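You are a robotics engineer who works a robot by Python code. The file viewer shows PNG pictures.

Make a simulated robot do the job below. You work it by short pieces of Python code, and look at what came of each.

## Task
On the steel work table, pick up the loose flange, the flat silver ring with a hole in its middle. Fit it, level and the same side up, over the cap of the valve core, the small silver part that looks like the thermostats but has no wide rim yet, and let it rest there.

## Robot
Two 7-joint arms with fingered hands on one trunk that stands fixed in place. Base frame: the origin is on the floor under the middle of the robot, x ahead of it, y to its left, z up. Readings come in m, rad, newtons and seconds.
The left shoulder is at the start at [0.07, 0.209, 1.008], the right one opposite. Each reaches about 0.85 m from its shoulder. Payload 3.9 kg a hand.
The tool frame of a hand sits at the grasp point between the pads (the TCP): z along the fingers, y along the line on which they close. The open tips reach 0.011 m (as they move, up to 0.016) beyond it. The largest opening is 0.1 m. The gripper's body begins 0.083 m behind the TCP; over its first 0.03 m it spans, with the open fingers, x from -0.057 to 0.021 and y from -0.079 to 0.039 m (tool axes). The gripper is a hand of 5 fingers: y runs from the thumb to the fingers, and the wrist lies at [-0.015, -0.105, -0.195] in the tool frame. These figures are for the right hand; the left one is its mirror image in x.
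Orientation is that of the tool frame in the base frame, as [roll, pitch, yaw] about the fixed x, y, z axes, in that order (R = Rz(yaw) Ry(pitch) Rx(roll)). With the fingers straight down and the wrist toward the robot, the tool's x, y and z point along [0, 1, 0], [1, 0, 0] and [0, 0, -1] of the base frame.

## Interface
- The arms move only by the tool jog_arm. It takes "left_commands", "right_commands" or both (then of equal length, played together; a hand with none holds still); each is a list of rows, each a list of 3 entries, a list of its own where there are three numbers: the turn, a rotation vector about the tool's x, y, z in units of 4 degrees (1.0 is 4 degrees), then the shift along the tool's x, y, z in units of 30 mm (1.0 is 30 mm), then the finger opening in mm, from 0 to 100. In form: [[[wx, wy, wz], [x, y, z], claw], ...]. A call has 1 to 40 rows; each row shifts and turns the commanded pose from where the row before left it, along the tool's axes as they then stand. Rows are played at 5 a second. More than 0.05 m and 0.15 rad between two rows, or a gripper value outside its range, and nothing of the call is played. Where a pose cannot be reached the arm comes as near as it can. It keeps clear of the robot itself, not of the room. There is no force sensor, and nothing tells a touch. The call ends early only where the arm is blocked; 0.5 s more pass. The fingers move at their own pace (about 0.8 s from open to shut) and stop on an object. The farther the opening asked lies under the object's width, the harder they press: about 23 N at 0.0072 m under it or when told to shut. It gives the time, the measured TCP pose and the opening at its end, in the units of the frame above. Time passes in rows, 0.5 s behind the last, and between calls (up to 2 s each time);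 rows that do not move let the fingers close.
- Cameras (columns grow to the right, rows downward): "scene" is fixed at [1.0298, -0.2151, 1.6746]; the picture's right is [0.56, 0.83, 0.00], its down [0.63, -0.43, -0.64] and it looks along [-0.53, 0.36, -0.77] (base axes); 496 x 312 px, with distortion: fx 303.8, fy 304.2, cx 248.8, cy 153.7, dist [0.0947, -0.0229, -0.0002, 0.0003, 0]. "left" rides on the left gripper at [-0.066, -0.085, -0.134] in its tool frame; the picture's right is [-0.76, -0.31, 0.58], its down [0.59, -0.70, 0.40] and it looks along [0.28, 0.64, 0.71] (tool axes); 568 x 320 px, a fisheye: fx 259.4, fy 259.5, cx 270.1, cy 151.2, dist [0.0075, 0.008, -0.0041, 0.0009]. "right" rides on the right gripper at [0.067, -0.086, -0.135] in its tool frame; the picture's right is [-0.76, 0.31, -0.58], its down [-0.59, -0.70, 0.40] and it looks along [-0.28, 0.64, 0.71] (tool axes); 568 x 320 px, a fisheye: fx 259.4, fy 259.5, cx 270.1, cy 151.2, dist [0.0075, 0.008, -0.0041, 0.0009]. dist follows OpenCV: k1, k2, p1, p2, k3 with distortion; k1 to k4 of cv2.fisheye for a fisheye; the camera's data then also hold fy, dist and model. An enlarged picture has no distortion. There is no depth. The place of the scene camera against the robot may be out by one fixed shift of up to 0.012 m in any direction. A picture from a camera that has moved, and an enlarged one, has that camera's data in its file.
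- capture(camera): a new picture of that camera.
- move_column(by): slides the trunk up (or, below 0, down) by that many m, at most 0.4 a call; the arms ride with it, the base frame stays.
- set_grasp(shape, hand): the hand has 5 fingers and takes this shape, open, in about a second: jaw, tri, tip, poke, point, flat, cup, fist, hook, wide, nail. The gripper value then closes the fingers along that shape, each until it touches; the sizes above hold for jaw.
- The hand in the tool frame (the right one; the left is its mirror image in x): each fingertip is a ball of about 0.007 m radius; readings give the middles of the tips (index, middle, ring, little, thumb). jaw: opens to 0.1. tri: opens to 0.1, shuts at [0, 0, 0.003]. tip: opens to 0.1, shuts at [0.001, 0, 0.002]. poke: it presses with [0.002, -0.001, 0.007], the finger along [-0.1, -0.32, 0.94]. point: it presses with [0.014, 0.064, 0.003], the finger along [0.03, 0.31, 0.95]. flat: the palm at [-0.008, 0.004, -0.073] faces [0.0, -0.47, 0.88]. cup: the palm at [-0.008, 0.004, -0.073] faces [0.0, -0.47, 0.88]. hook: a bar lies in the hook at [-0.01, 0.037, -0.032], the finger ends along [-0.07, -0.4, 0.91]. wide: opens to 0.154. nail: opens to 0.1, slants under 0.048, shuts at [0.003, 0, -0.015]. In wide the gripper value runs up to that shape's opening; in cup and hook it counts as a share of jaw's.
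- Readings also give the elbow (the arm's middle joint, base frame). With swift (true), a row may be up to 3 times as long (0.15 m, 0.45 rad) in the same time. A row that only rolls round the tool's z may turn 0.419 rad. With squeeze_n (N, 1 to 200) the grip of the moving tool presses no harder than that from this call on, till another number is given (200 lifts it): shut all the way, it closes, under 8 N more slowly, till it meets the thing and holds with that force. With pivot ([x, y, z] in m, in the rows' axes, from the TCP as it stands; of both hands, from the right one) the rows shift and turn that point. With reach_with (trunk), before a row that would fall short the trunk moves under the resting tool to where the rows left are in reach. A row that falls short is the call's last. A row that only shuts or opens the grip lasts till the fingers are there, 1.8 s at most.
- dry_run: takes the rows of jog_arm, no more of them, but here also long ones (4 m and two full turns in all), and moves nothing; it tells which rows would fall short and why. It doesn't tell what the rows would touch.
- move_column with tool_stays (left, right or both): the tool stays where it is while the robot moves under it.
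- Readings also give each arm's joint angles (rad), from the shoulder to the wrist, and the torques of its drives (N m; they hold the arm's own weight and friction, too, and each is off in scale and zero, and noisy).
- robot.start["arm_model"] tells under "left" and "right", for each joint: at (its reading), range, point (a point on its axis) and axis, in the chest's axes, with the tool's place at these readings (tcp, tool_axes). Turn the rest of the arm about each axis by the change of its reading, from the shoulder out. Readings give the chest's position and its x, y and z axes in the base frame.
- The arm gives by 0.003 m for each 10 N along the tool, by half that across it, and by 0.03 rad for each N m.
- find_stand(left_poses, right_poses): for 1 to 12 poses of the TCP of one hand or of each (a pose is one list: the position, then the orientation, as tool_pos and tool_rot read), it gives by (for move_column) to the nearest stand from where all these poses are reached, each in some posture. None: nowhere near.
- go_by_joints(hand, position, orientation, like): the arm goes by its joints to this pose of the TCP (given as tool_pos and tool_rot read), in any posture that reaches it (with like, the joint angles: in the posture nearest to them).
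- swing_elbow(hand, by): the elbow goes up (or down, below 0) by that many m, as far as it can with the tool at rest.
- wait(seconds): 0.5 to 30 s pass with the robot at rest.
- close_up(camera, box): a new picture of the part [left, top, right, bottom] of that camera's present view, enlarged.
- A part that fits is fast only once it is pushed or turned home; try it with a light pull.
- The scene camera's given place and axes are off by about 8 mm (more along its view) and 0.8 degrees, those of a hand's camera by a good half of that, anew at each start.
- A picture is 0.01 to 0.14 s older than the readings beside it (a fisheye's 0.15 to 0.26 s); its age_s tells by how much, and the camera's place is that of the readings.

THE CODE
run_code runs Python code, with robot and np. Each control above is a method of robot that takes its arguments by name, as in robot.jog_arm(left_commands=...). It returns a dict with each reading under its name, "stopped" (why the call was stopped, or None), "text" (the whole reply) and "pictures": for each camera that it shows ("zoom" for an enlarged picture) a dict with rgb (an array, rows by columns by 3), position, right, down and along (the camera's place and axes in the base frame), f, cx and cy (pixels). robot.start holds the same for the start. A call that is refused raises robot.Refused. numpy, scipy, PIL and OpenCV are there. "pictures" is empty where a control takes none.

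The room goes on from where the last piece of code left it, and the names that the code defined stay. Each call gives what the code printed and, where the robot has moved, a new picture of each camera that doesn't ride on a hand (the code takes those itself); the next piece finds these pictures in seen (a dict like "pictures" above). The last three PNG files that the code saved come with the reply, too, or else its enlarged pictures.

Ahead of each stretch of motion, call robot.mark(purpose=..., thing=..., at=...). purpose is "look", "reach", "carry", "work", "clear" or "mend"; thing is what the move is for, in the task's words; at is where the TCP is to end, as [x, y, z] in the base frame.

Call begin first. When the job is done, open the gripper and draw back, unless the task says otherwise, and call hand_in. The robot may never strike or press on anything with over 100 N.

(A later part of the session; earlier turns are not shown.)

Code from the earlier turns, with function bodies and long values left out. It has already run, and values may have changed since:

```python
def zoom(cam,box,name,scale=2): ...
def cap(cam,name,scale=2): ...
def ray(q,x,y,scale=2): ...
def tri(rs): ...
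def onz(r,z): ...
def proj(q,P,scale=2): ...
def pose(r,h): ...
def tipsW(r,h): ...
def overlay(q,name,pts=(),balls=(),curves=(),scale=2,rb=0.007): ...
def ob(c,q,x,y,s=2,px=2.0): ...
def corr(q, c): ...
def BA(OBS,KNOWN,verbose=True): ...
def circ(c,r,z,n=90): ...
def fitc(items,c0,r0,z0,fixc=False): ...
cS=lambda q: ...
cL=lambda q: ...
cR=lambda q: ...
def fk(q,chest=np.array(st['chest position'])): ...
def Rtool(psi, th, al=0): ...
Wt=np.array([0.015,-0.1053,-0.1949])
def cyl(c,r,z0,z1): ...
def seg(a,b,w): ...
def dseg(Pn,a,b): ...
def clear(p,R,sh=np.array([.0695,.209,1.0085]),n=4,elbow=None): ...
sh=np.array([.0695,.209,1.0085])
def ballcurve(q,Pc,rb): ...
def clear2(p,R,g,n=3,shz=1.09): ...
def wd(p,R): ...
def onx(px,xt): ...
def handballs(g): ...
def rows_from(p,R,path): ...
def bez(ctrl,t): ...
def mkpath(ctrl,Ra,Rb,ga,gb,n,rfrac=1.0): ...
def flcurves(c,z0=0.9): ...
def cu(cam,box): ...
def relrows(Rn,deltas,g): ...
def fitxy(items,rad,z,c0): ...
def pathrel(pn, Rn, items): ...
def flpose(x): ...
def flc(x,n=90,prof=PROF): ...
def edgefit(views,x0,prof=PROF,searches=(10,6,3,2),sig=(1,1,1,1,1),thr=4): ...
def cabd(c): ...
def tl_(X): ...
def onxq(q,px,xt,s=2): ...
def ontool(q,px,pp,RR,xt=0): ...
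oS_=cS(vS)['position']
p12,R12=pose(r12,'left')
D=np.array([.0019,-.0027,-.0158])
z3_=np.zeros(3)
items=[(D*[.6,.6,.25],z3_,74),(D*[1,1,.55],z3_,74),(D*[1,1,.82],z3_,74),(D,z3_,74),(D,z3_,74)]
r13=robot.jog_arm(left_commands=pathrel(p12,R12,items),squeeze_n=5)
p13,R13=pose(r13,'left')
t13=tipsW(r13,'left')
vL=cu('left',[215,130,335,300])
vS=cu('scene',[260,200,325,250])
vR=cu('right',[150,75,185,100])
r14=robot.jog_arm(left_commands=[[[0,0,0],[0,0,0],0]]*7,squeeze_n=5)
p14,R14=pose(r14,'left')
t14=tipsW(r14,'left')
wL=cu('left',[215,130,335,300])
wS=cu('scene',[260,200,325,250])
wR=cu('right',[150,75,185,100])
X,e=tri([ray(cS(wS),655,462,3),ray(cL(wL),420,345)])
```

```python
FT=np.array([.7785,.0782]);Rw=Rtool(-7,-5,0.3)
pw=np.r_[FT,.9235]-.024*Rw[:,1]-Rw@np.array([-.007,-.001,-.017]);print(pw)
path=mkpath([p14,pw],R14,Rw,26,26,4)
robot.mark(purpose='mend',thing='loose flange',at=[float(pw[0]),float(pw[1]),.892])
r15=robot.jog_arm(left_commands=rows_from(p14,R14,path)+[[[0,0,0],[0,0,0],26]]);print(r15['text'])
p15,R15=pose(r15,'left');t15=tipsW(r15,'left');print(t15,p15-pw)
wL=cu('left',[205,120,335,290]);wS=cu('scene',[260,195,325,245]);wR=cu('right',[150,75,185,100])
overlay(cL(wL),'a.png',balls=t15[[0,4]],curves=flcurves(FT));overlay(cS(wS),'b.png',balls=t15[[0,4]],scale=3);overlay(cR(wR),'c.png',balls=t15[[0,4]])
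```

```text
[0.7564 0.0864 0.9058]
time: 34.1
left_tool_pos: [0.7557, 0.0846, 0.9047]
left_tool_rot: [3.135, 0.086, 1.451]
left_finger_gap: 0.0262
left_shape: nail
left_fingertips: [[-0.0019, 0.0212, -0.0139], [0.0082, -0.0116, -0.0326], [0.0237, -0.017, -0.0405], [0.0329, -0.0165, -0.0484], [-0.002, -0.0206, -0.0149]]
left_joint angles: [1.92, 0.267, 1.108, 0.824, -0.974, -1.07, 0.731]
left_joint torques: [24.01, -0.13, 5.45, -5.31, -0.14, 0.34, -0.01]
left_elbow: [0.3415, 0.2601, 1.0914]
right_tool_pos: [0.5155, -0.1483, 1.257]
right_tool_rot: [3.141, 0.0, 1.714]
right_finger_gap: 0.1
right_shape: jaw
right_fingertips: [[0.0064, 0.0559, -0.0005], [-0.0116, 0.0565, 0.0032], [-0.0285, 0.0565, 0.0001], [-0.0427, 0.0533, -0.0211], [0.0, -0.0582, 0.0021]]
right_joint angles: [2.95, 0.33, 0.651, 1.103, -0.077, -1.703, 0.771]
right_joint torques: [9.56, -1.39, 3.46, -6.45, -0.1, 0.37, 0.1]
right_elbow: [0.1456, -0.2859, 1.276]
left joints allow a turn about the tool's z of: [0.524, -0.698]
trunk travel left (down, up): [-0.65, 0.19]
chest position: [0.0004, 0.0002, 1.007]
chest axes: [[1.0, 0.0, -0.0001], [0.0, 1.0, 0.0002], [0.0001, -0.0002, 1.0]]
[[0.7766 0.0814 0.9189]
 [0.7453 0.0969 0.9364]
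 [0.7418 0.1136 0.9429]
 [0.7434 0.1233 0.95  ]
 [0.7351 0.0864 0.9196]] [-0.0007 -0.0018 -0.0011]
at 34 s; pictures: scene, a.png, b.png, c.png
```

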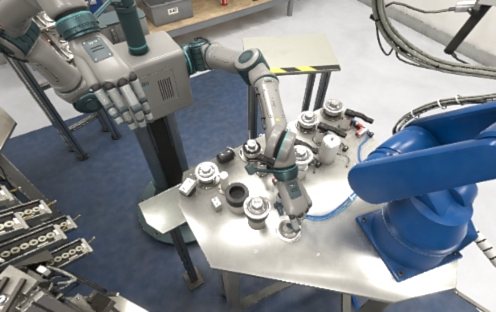

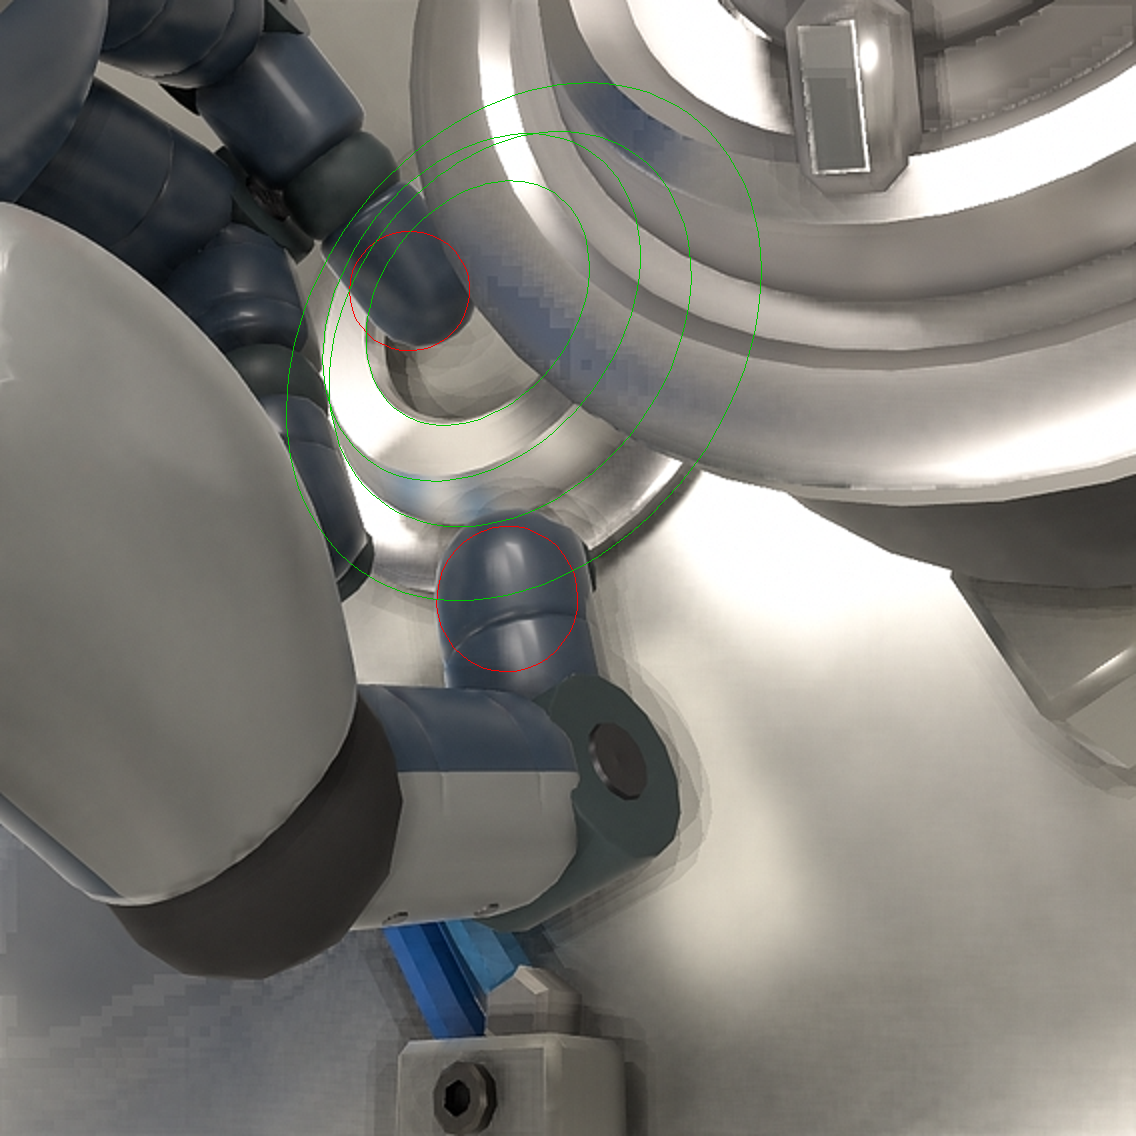

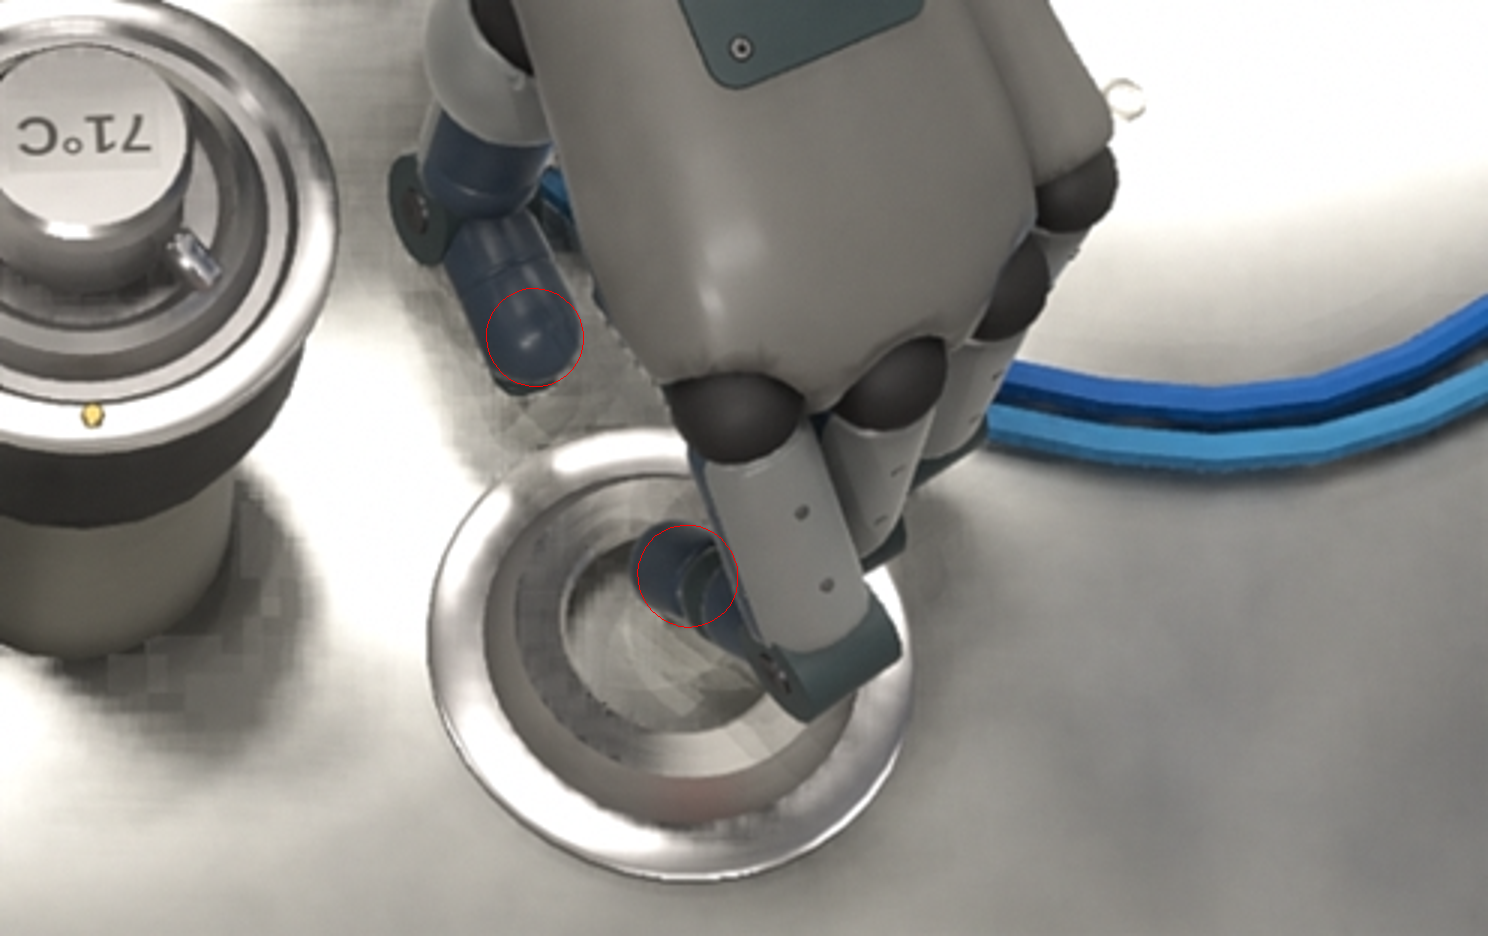

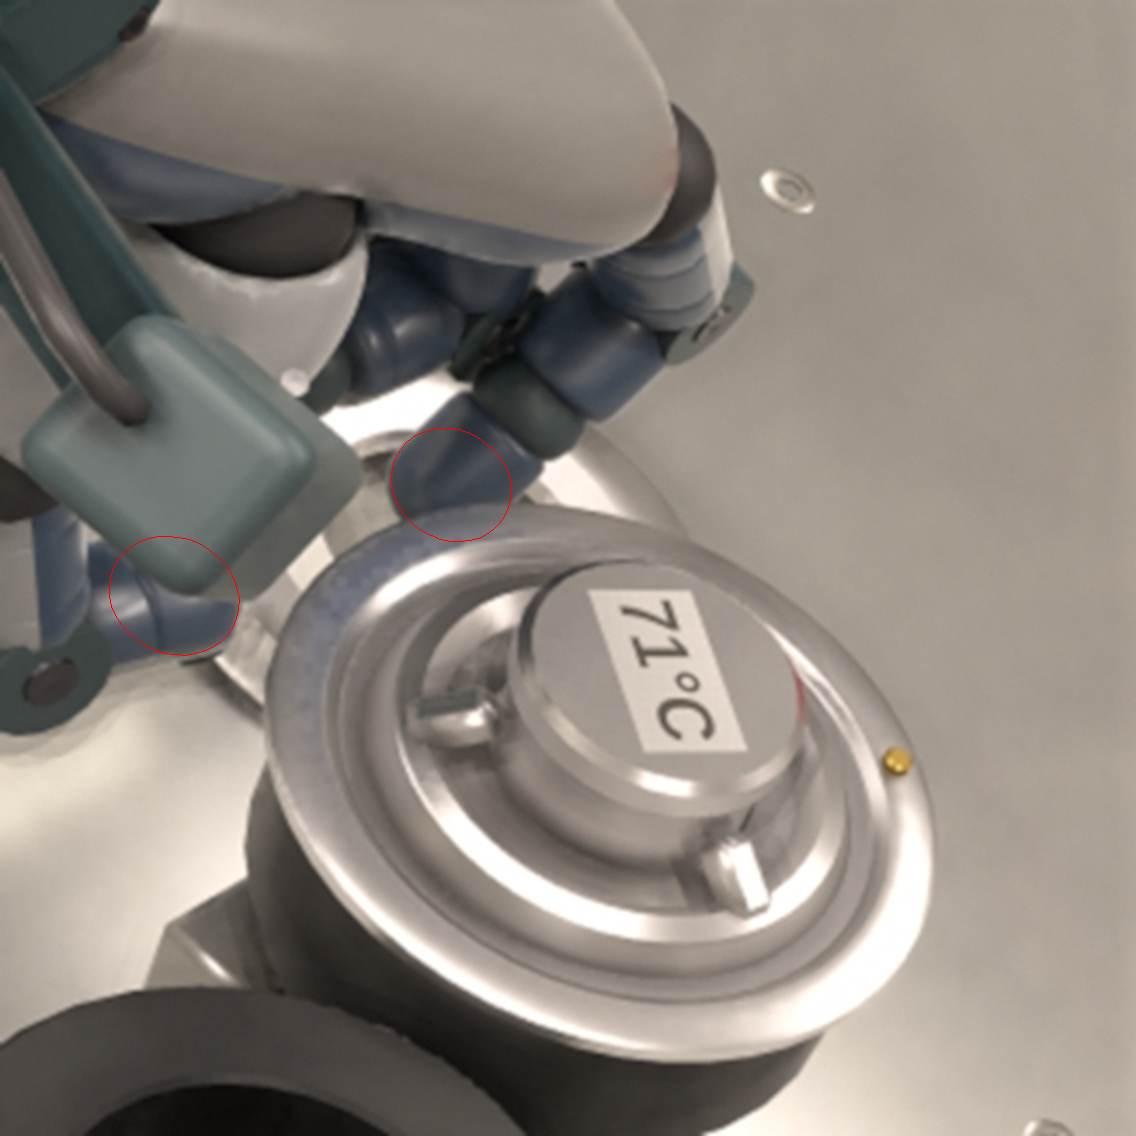

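```python
A_=tri([ray(cL(wL),412,288),ray(cS(wS),682,571,3),ray(cR(wR),448,485)]);B_=tri([ray(cL(wL),512,585),ray(cS(wS),530,337,3)])
print(A_,R15.T@(A_[0]-p15));print(B_,R15.T@(B_[0]-p15))
X,e=tri([ray(cL(wL),340,182),ray(cR(wR),528,402)]);print('iDIP',R15.T@(X-p15),e,ontool(wL,(340,182),p15,R15,-.003))
X,e=tri([ray(cL(wL),618,760),ray(cS(wS),417,212,3),ray(cR(wR),50,680)]);print('tIP face',X,R15.T@(X-p15),e)
x,m,n_=edgefit([cS(wS)],[.778,.079,.901,0,0]);print(x,m,n_,onz((oS_,x[:3]-oS_),.9))
xL,m,n_=edgefit([cL(wL)],[.780,.079,.9,0,0]);print(xL[:3],np.degrees(xL[3:]),m,n_)
oL_=cL(wL)['position']
Ft=tri([(oS_,(x[:3]-oS_)/np.linalg.norm(x[:3]-oS_)),(oL_,(xL[:3]-oL_)/np.linalg.norm(xL[:3]-oL_))]);print(Ft)
yh=R15[:,1]*[1,1,0];xh=np.array([-yh[1],yh[0],0])
for nm,X in (('index',A_[0]),('thumb',B_[0])): d=X-Ft[0];print(nm,'along',d@yh,'left',d@xh,'up',d[2])
a_=zoom('scene',[272,203,296,225],'a.png');b_=zoom('left',[255,195,305,245],'b.png')
```

```text
(array([0.7757, 0.081 , 0.9197]), [0.0003, 0.0001, 0.0004]) [-0.0025  0.0204 -0.0147]
(array([0.7351, 0.085 , 0.9209]), [0.0002, 0.0002]) [-0.0034 -0.0204 -0.0161]
iDIP [-0.0049  0.028  -0.0283] [0.001, 0.001] [-0.003   0.033  -0.0234]
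tIP face [0.7115 0.0822 0.9252] [-0.0094 -0.0435 -0.02  ] [0.0011, 0.0002, 0.0009]
[ 0.7773  0.0796  0.898  -0.0205  0.0115] 0.2825903593190344 [331] [0.778  0.0789 0.9   ]
[0.7839 0.0807 0.8947] [ 0.9683 -2.185 ] 0.2749774886657216 [169]
(array([0.7783, 0.0786, 0.9012]), [0.0002, 0.0002])
index along -0.002845957131308557 left 0.002015484787302128 up 0.018480087719882854
thumb along -0.043632703636006825 left 0.0012066315212207448 up 0.01972902641422858
a.png {'position': array([ 1.0298, -0.2151,  1.6746]), 'right': array([0.5638, 0.8259, 0.    ]), 'down': array([ 0.6345, -0.4331, -0.6402]), 'along': array([-0.5288,  0.3609, -0.7682]), 'f': 4340.0, 'cx': -252.5, 'cy': -700.6, 'age_s': 0.026}
b.png {'position': array([0.6633, 0.0408, 1.0431]), 'right': array([-0.3976, -0.7612, -0.5123]), 'down': array([-0.6277,  0.6329, -0.4533]), 'along': array([ 0.6693,  0.1413, -0.7295]), 'f': 2118.9, 'cx': 198.4, 'cy': -299.8, 'age_s': 0.23}
at 34 s; pictures: a.png, b.png
```

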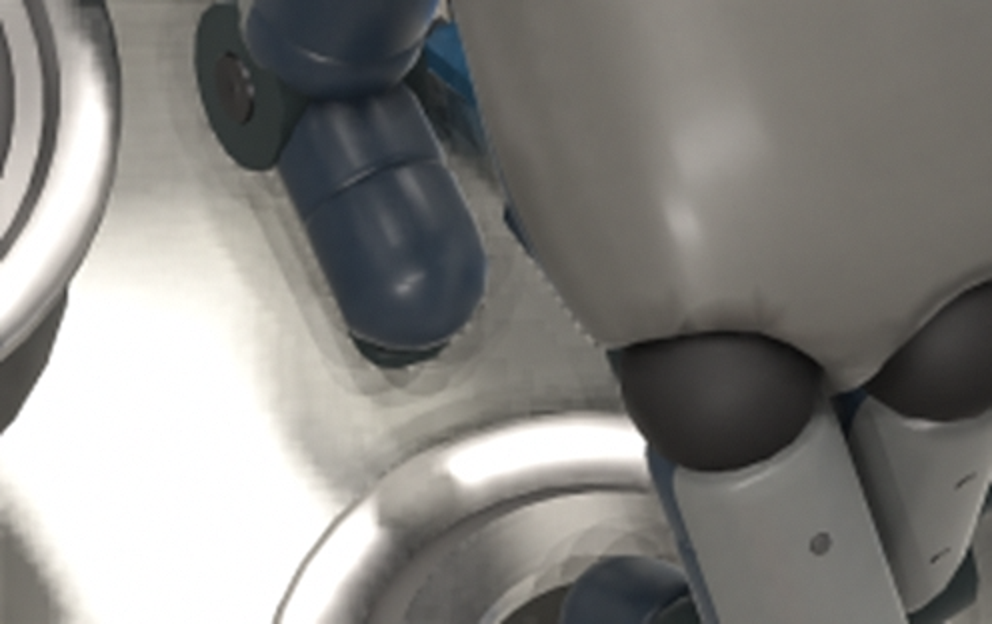

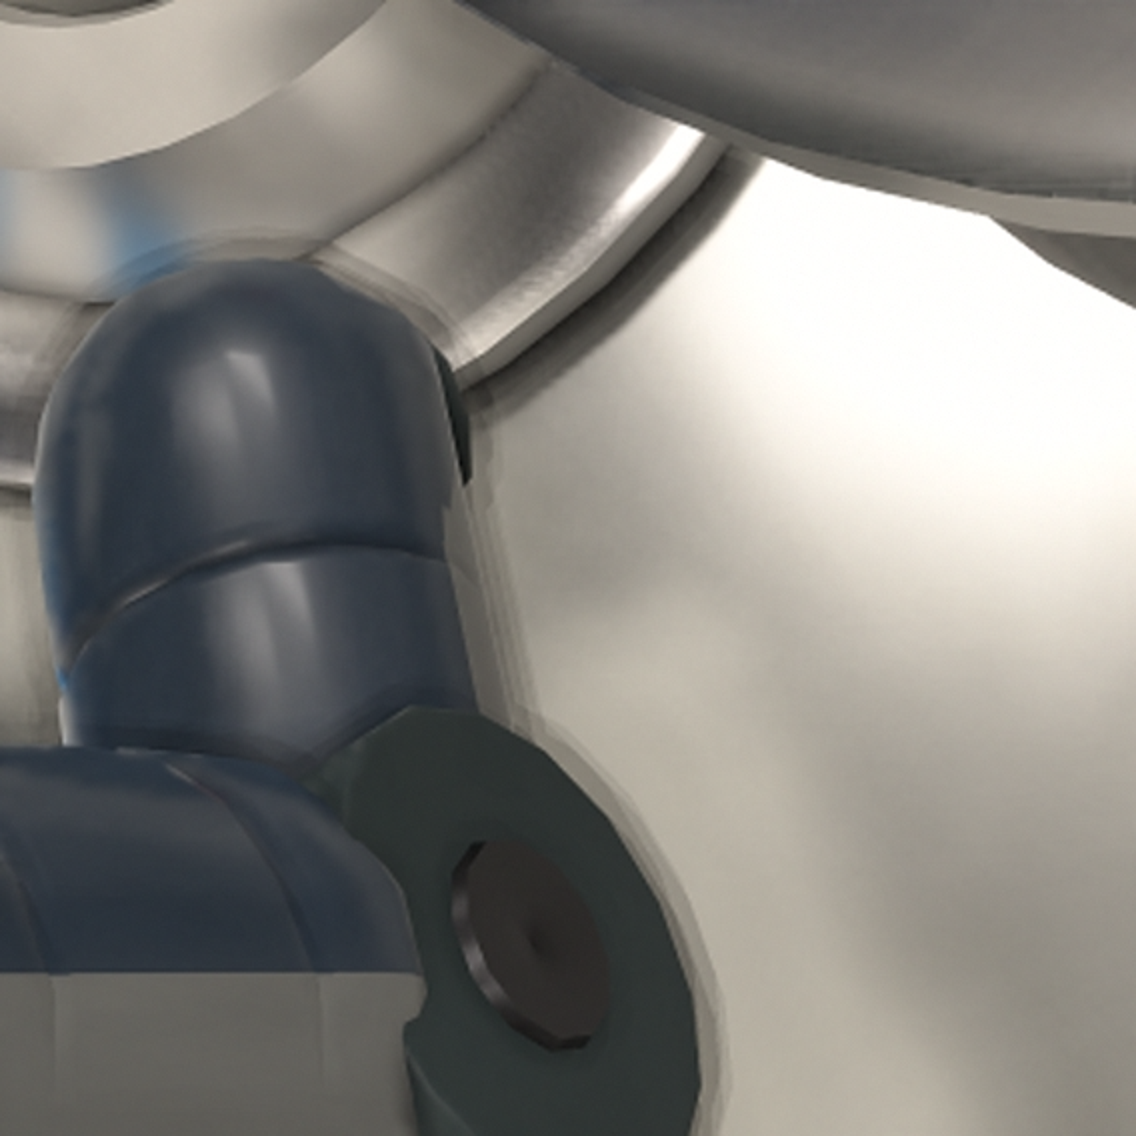

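```python
w=np.cross(R15[:,1],[0,0,1.])*np.radians(1.3)
D=-.0008*yh-.0007*xh+[0,0,-.0126]
items=[(D*[.6,.6,.3],w*.6,26),(D*[1,1,.62],w,26),(D*[1,1,.88],w,26),(D,w,26),(D,w,26)]
r16=robot.jog_arm(left_commands=pathrel(p15,R15,items),squeeze_n=5);print(r16['text'])
p16,R16=pose(r16,'left');t16=tipsW(r16,'left');print(t16,p16-p15)
wL=cu('left',[205,120,335,290]);wS=cu('scene',[260,195,325,245]);wR=cu('right',[150,75,185,100])
overlay(cL(wL),'a.png',balls=t16[[0,4]]);overlay(cS(wS),'b.png',balls=t16[[0,4]],scale=3);overlay(cR(wR),'c.png',balls=t16[[0,4]])
```

```text
time: 35.3
left_tool_pos: [0.7557, 0.0831, 0.8928]
left_tool_rot: [3.11, 0.09, 1.449]
left_finger_gap: 0.027
left_shape: nail
left_fingertips: [[-0.0019, 0.0212, -0.0139], [0.0082, -0.0116, -0.0326], [0.0237, -0.017, -0.0405], [0.0329, -0.0165, -0.0484], [-0.002, -0.0206, -0.0149]]
left_joint angles: [1.925, 0.293, 1.079, 0.89, -1.019, -0.995, 0.757]
left_joint torques: [22.2, -0.37, 4.58, -4.51, -0.12, 0.09, -0.02]
left_elbow: [0.3395, 0.266, 1.092]
right_tool_pos: [0.515, -0.1481, 1.2572]
right_tool_rot: [3.141, 0.0, 1.714]
right_finger_gap: 0.1
right_shape: jaw
right_fingertips: [[0.0064, 0.0559, -0.0005], [-0.0116, 0.0565, 0.0032], [-0.0285, 0.0565, 0.0001], [-0.0427, 0.0533, -0.0211], [0.0, -0.0582, 0.0021]]
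right_joint angles: [2.951, 0.33, 0.651, 1.103, -0.077, -1.703, 0.771]
right_joint torques: [9.38, -0.54, 3.35, -6.35, -0.09, 0.45, 0.14]
right_elbow: [0.1456, -0.2859, 1.276]
left joints allow a turn about the tool's z of: [0.698, -0.873]
trunk travel left (down, up): [-0.65, 0.19]
chest position: [-0.0, 0.0002, 1.007]
chest axes: [[1.0, 0.0, 0.0004], [0.0, 1.0, 0.0001], [-0.0004, -0.0001, 1.0]]
[[0.7762 0.08   0.9075]
 [0.7445 0.0956 0.9241]
 [0.7409 0.1123 0.9305]
 [0.7423 0.1221 0.9375]
 [0.7347 0.085  0.9072]] [ 0.     -0.0015 -0.0119]
at 35 s; pictures: scene, a.png, b.png, c.png
```

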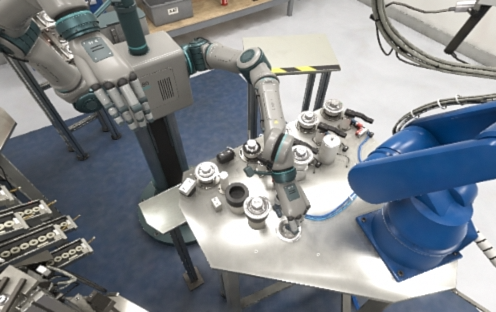

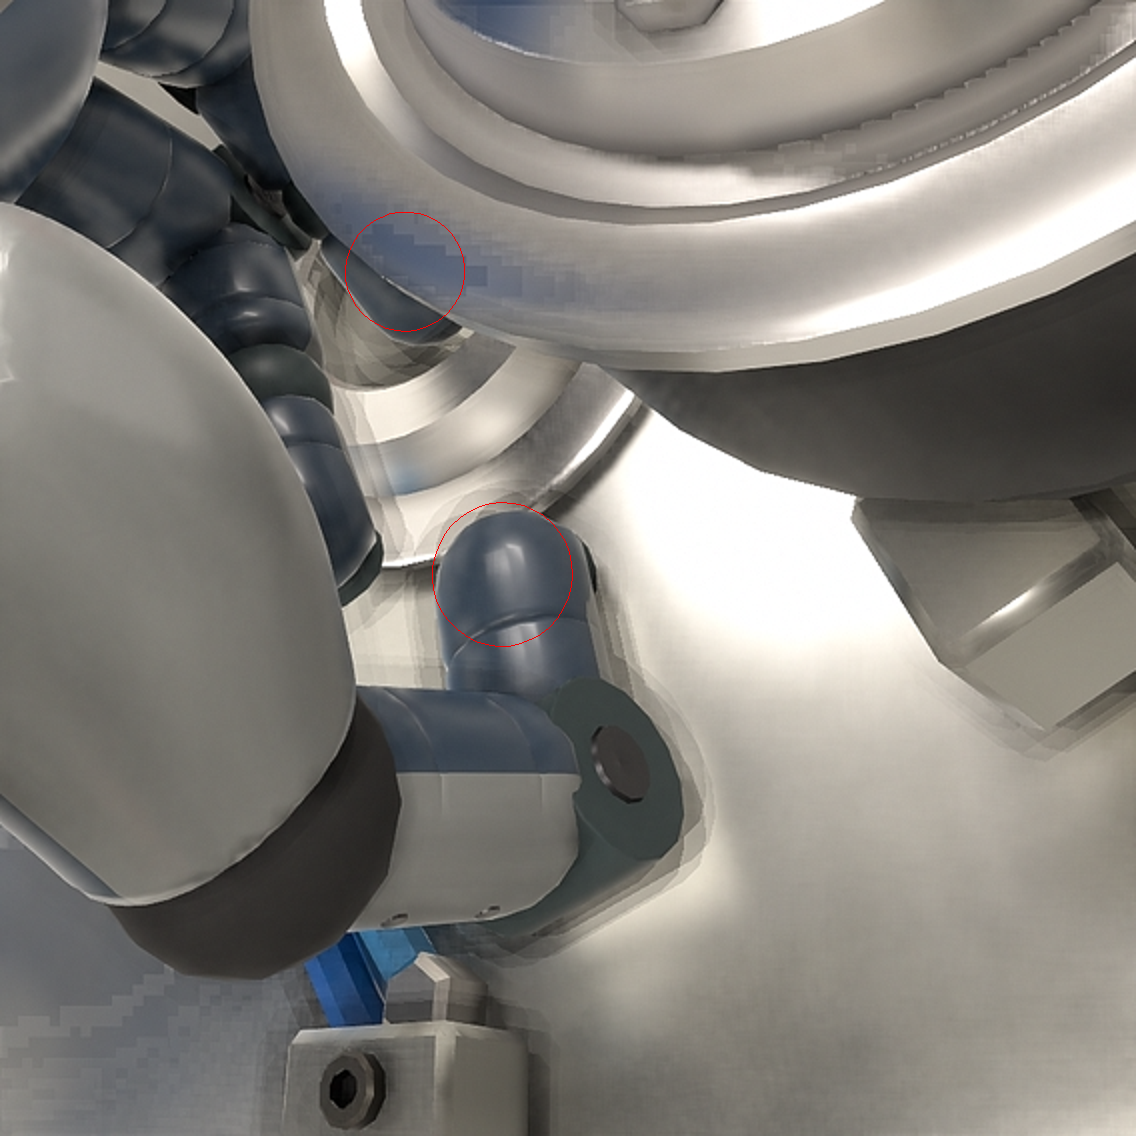

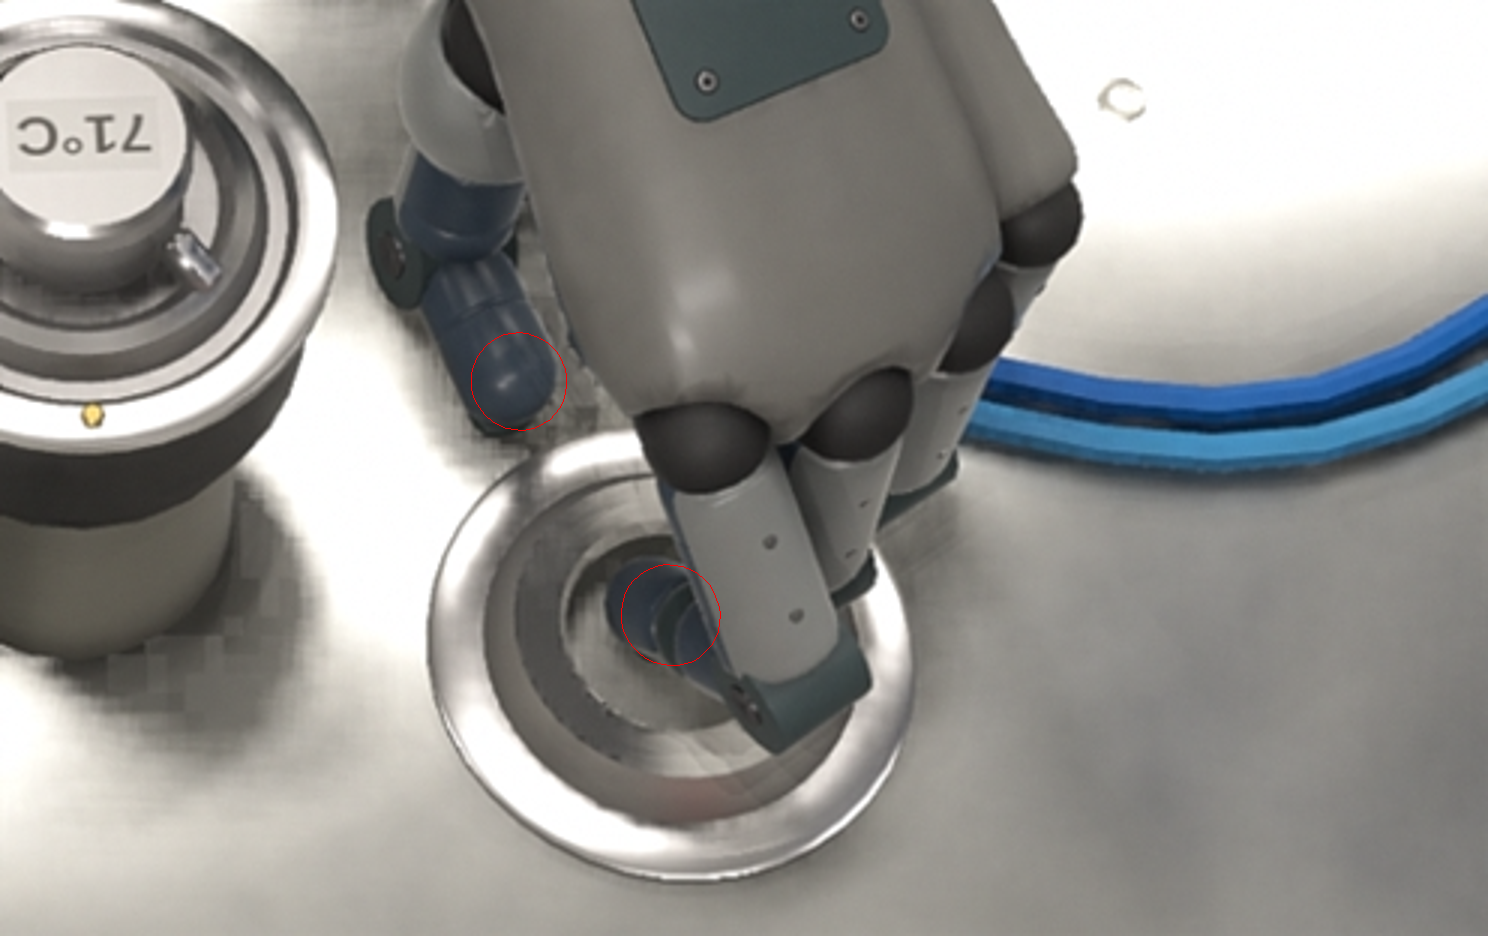

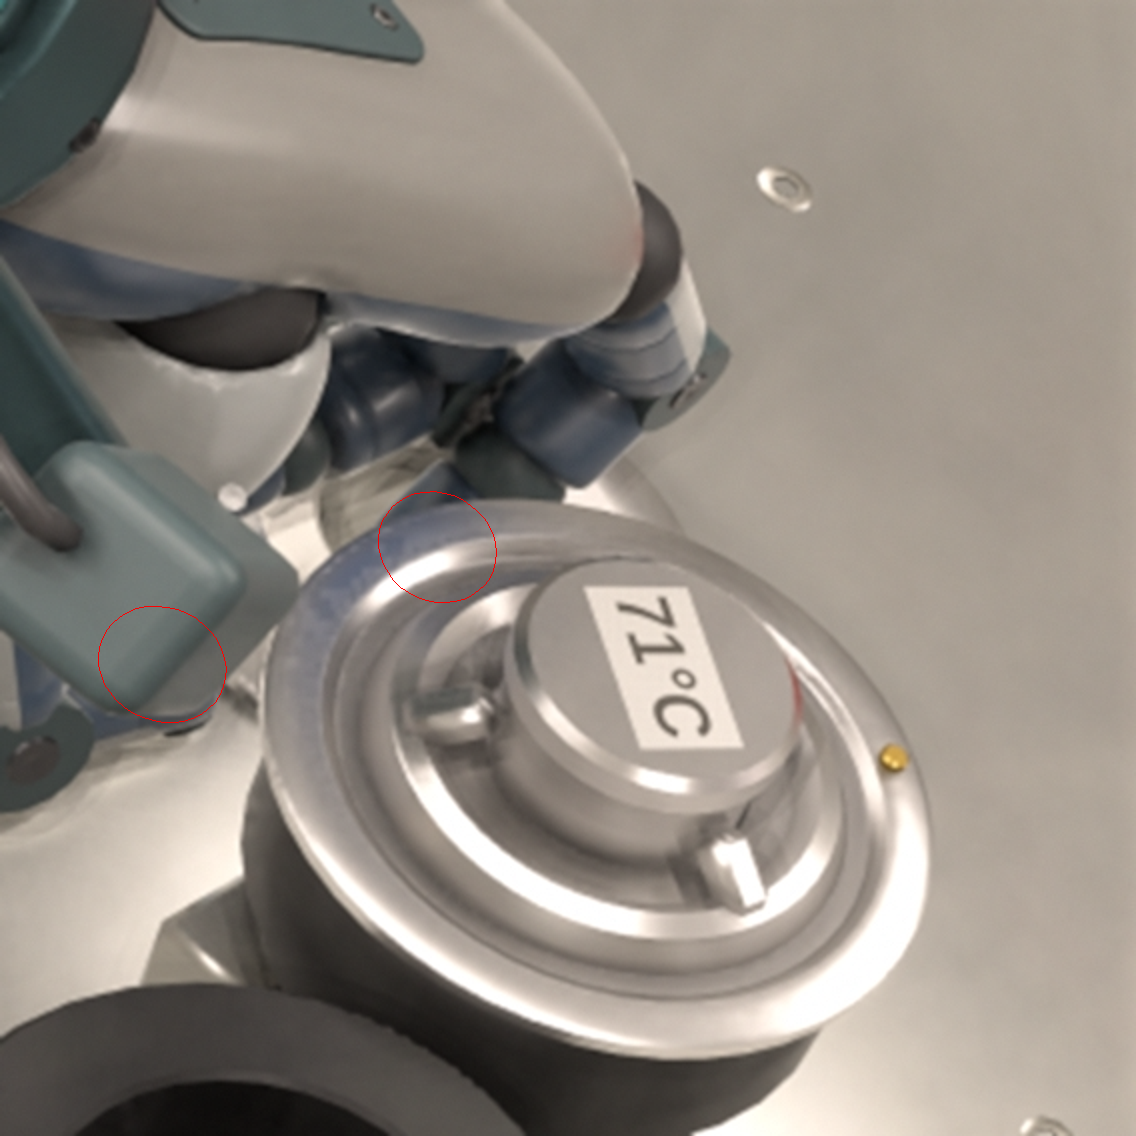

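```python
r17=robot.jog_arm(left_commands=[[[0,0,0],[0,0,0],0]]*3,squeeze_n=5);print(r17['text'])
p17,R17=pose(r17,'left');t17=tipsW(r17,'left');print(t17,p17-p16)
yL=cu('left',[205,120,335,290]);yS=cu('scene',[260,195,325,245]);yR=cu('right',[150,75,185,100])
overlay(cL(yL),'a.png',balls=t17[[0,4]]);overlay(cS(yS),'b.png',balls=t17[[0,4]],scale=3);overlay(cR(yR),'c.png',balls=t17[[0,4]])
```

```text
time: 36.4
left_tool_pos: [0.7559, 0.083, 0.8918]
left_tool_rot: [3.114, 0.091, 1.446]
left_finger_gap: 0.0149
left_shape: nail
left_fingertips: [[-0.0038, 0.0127, -0.0149], [0.0084, -0.0125, -0.0357], [0.0242, -0.0166, -0.0442], [0.0322, -0.0171, -0.0524], [-0.0026, -0.0162, -0.016]]
left_joint angles: [1.923, 0.291, 1.079, 0.89, -1.018, -0.997, 0.757]
left_joint torques: [23.0, 0.65, 4.85, -4.28, -0.24, 0.38, 0.03]
left_elbow: [0.3395, 0.266, 1.092]
right_tool_pos: [0.5146, -0.1463, 1.2601]
right_tool_rot: [3.141, 0.0, 1.714]
right_finger_gap: 0.1
right_shape: jaw
right_fingertips: [[0.0064, 0.0559, -0.0005], [-0.0116, 0.0565, 0.0032], [-0.0285, 0.0565, 0.0001], [-0.0427, 0.0533, -0.0211], [0.0, -0.0582, 0.0021]]
right_joint angles: [2.95, 0.33, 0.651, 1.103, -0.077, -1.703, 0.771]
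right_joint torques: [9.26, -1.17, 3.52, -6.41, -0.14, 0.42, 0.12]
right_elbow: [0.1456, -0.2859, 1.276]
left joints allow a turn about the tool's z of: [0.698, -0.873]
trunk travel left (down, up): [-0.65, 0.19]
chest position: [-0.0008, -0.0005, 1.0061]
chest axes: [[1.0, 0.0, 0.0006], [0.0, 1.0, 0.0], [-0.0006, 0.0, 1.0]]
[[0.7678 0.0791 0.9073]
 [0.744  0.0962 0.9262]
 [0.7417 0.1131 0.9331]
 [0.7421 0.1218 0.9406]
 [0.7392 0.0839 0.9075]] [ 0.0002 -0.0001 -0.001 ]
at 36 s; pictures: scene, a.png, b.png, c.png
```

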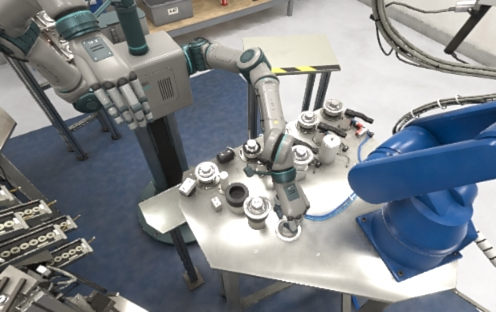

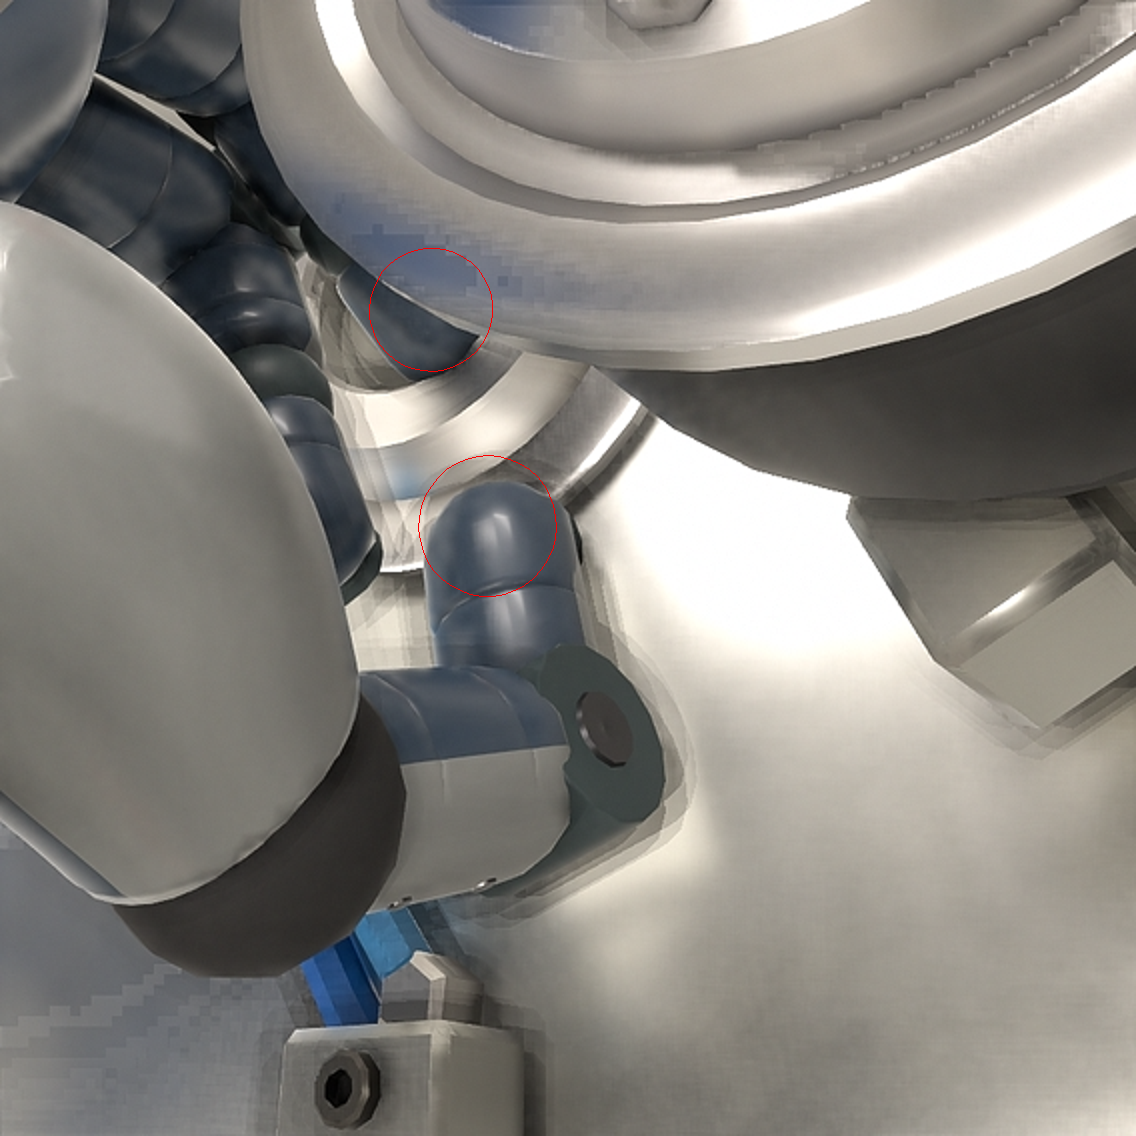

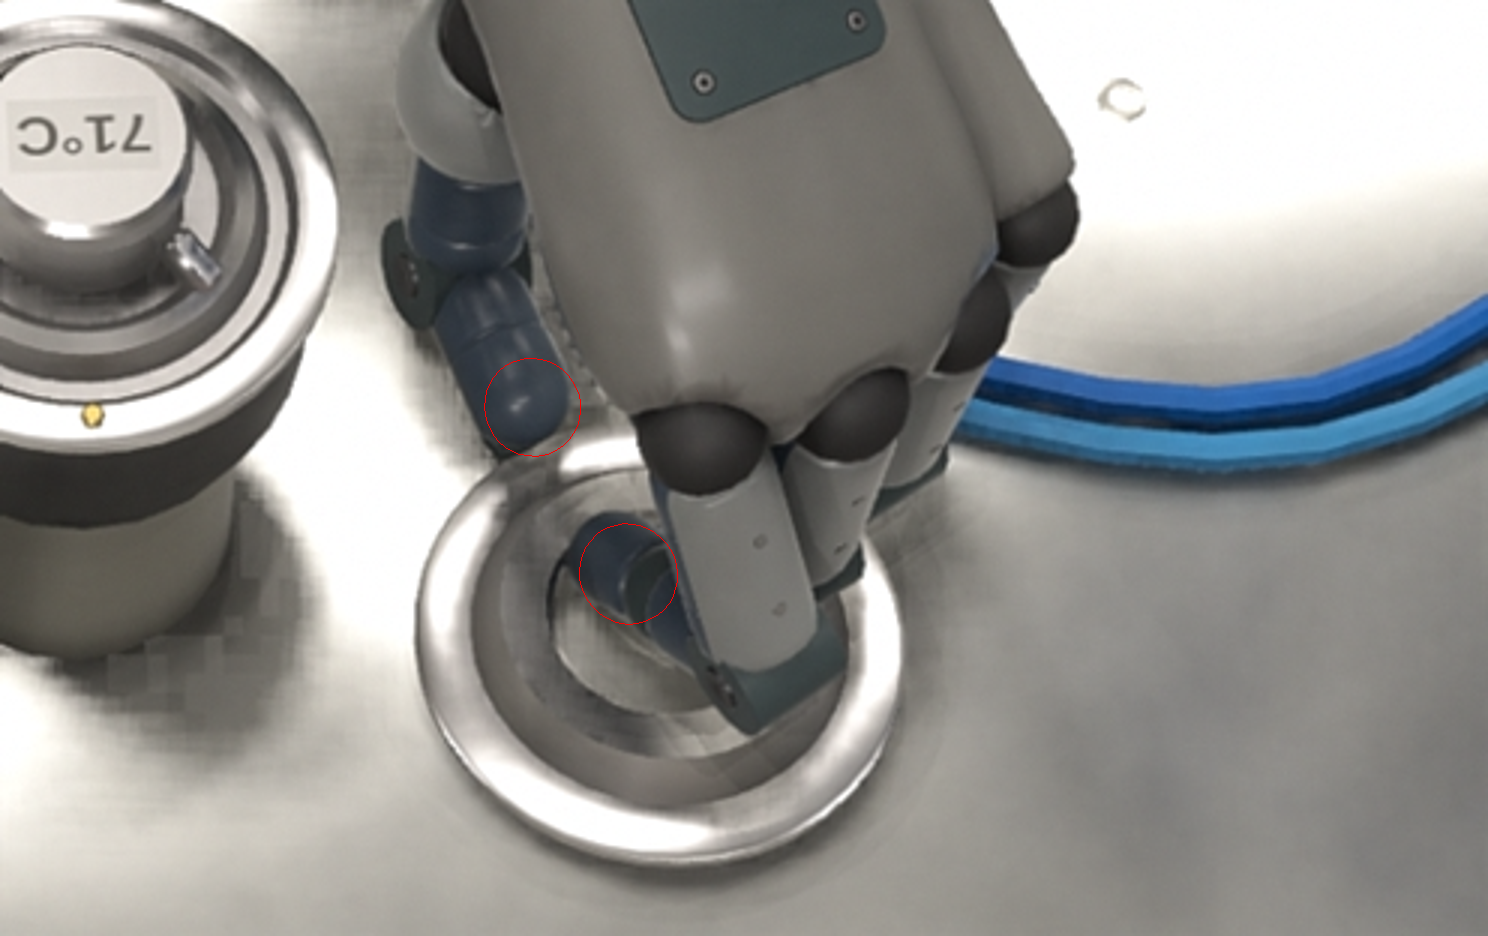

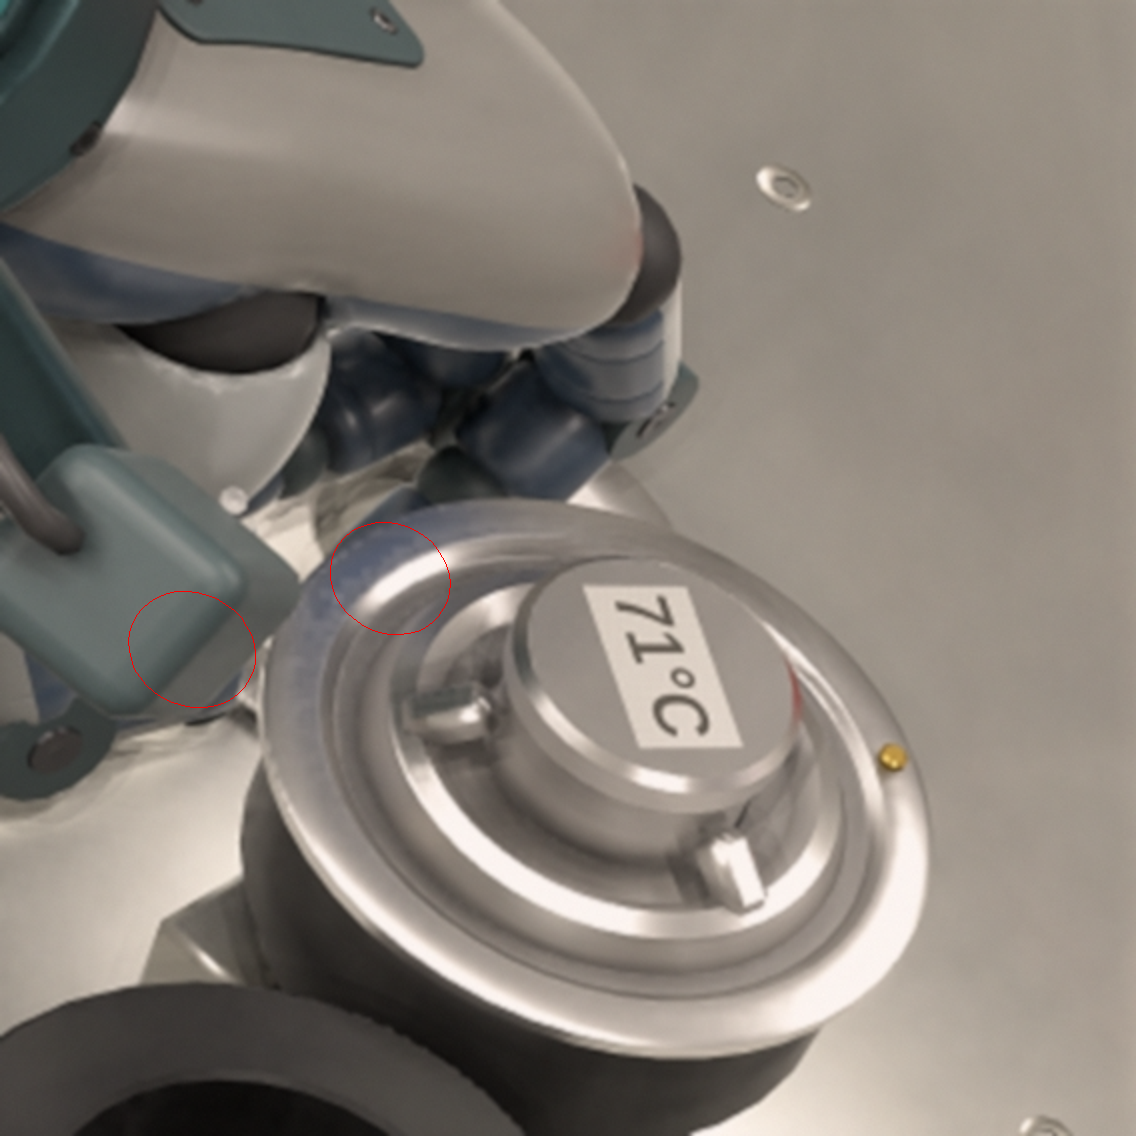

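```python
r18=robot.wait(seconds=0.6);print(r18['text'])
p18,R18=pose(r18,'left');t18=tipsW(r18,'left');print(t18)
yL=cu('left',[205,120,335,290]);yS=cu('scene',[260,195,325,245]);yR=cu('right',[140,65,195,105])
overlay(cL(yL),'a.png');overlay(cS(yS),'b.png',scale=3);overlay(cR(yR),'c.png')
```

```text
time: 37.0
left_tool_pos: [0.7561, 0.083, 0.8918]
left_tool_rot: [3.113, 0.088, 1.446]
left_finger_gap: 0.0106
left_shape: nail
left_fingertips: [[-0.0043, 0.0126, -0.0148], [0.0085, -0.0169, -0.0422], [0.0223, -0.0192, -0.05], [0.0307, -0.0174, -0.0592], [-0.0031, -0.0143, -0.0161]]
left_joint angles: [1.923, 0.291, 1.079, 0.892, -1.019, -0.997, 0.757]
left_joint torques: [22.9, 0.08, 4.89, -4.38, -0.24, 0.4, 0.03]
left_elbow: [0.3395, 0.266, 1.092]
right_tool_pos: [0.5148, -0.1464, 1.2601]
right_tool_rot: [3.141, 0.0, 1.714]
right_finger_gap: 0.1
right_shape: jaw
right_fingertips: [[0.0064, 0.0559, -0.0005], [-0.0116, 0.0565, 0.0032], [-0.0285, 0.0565, 0.0001], [-0.0427, 0.0533, -0.0211], [0.0, -0.0582, 0.0021]]
right_joint angles: [2.95, 0.33, 0.651, 1.103, -0.077, -1.703, 0.771]
right_joint torques: [9.26, -1.07, 3.36, -6.22, -0.09, 0.42, 0.14]
right_elbow: [0.1456, -0.2859, 1.276]
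trunk travel left (down, up): [-0.65, 0.19]
chest position: [-0.0007, -0.0005, 1.0061]
chest axes: [[1.0, 0.0, 0.0005], [0.0, 1.0, 0.0], [-0.0005, 0.0, 1.0]]
[[0.7678 0.0786 0.9073]
 [0.7397 0.0973 0.9326]
 [0.7389 0.1119 0.9391]
 [0.7416 0.1208 0.9476]
 [0.7412 0.0831 0.9077]]
at 37 s; pictures: scene, a.png, b.png, c.png
```

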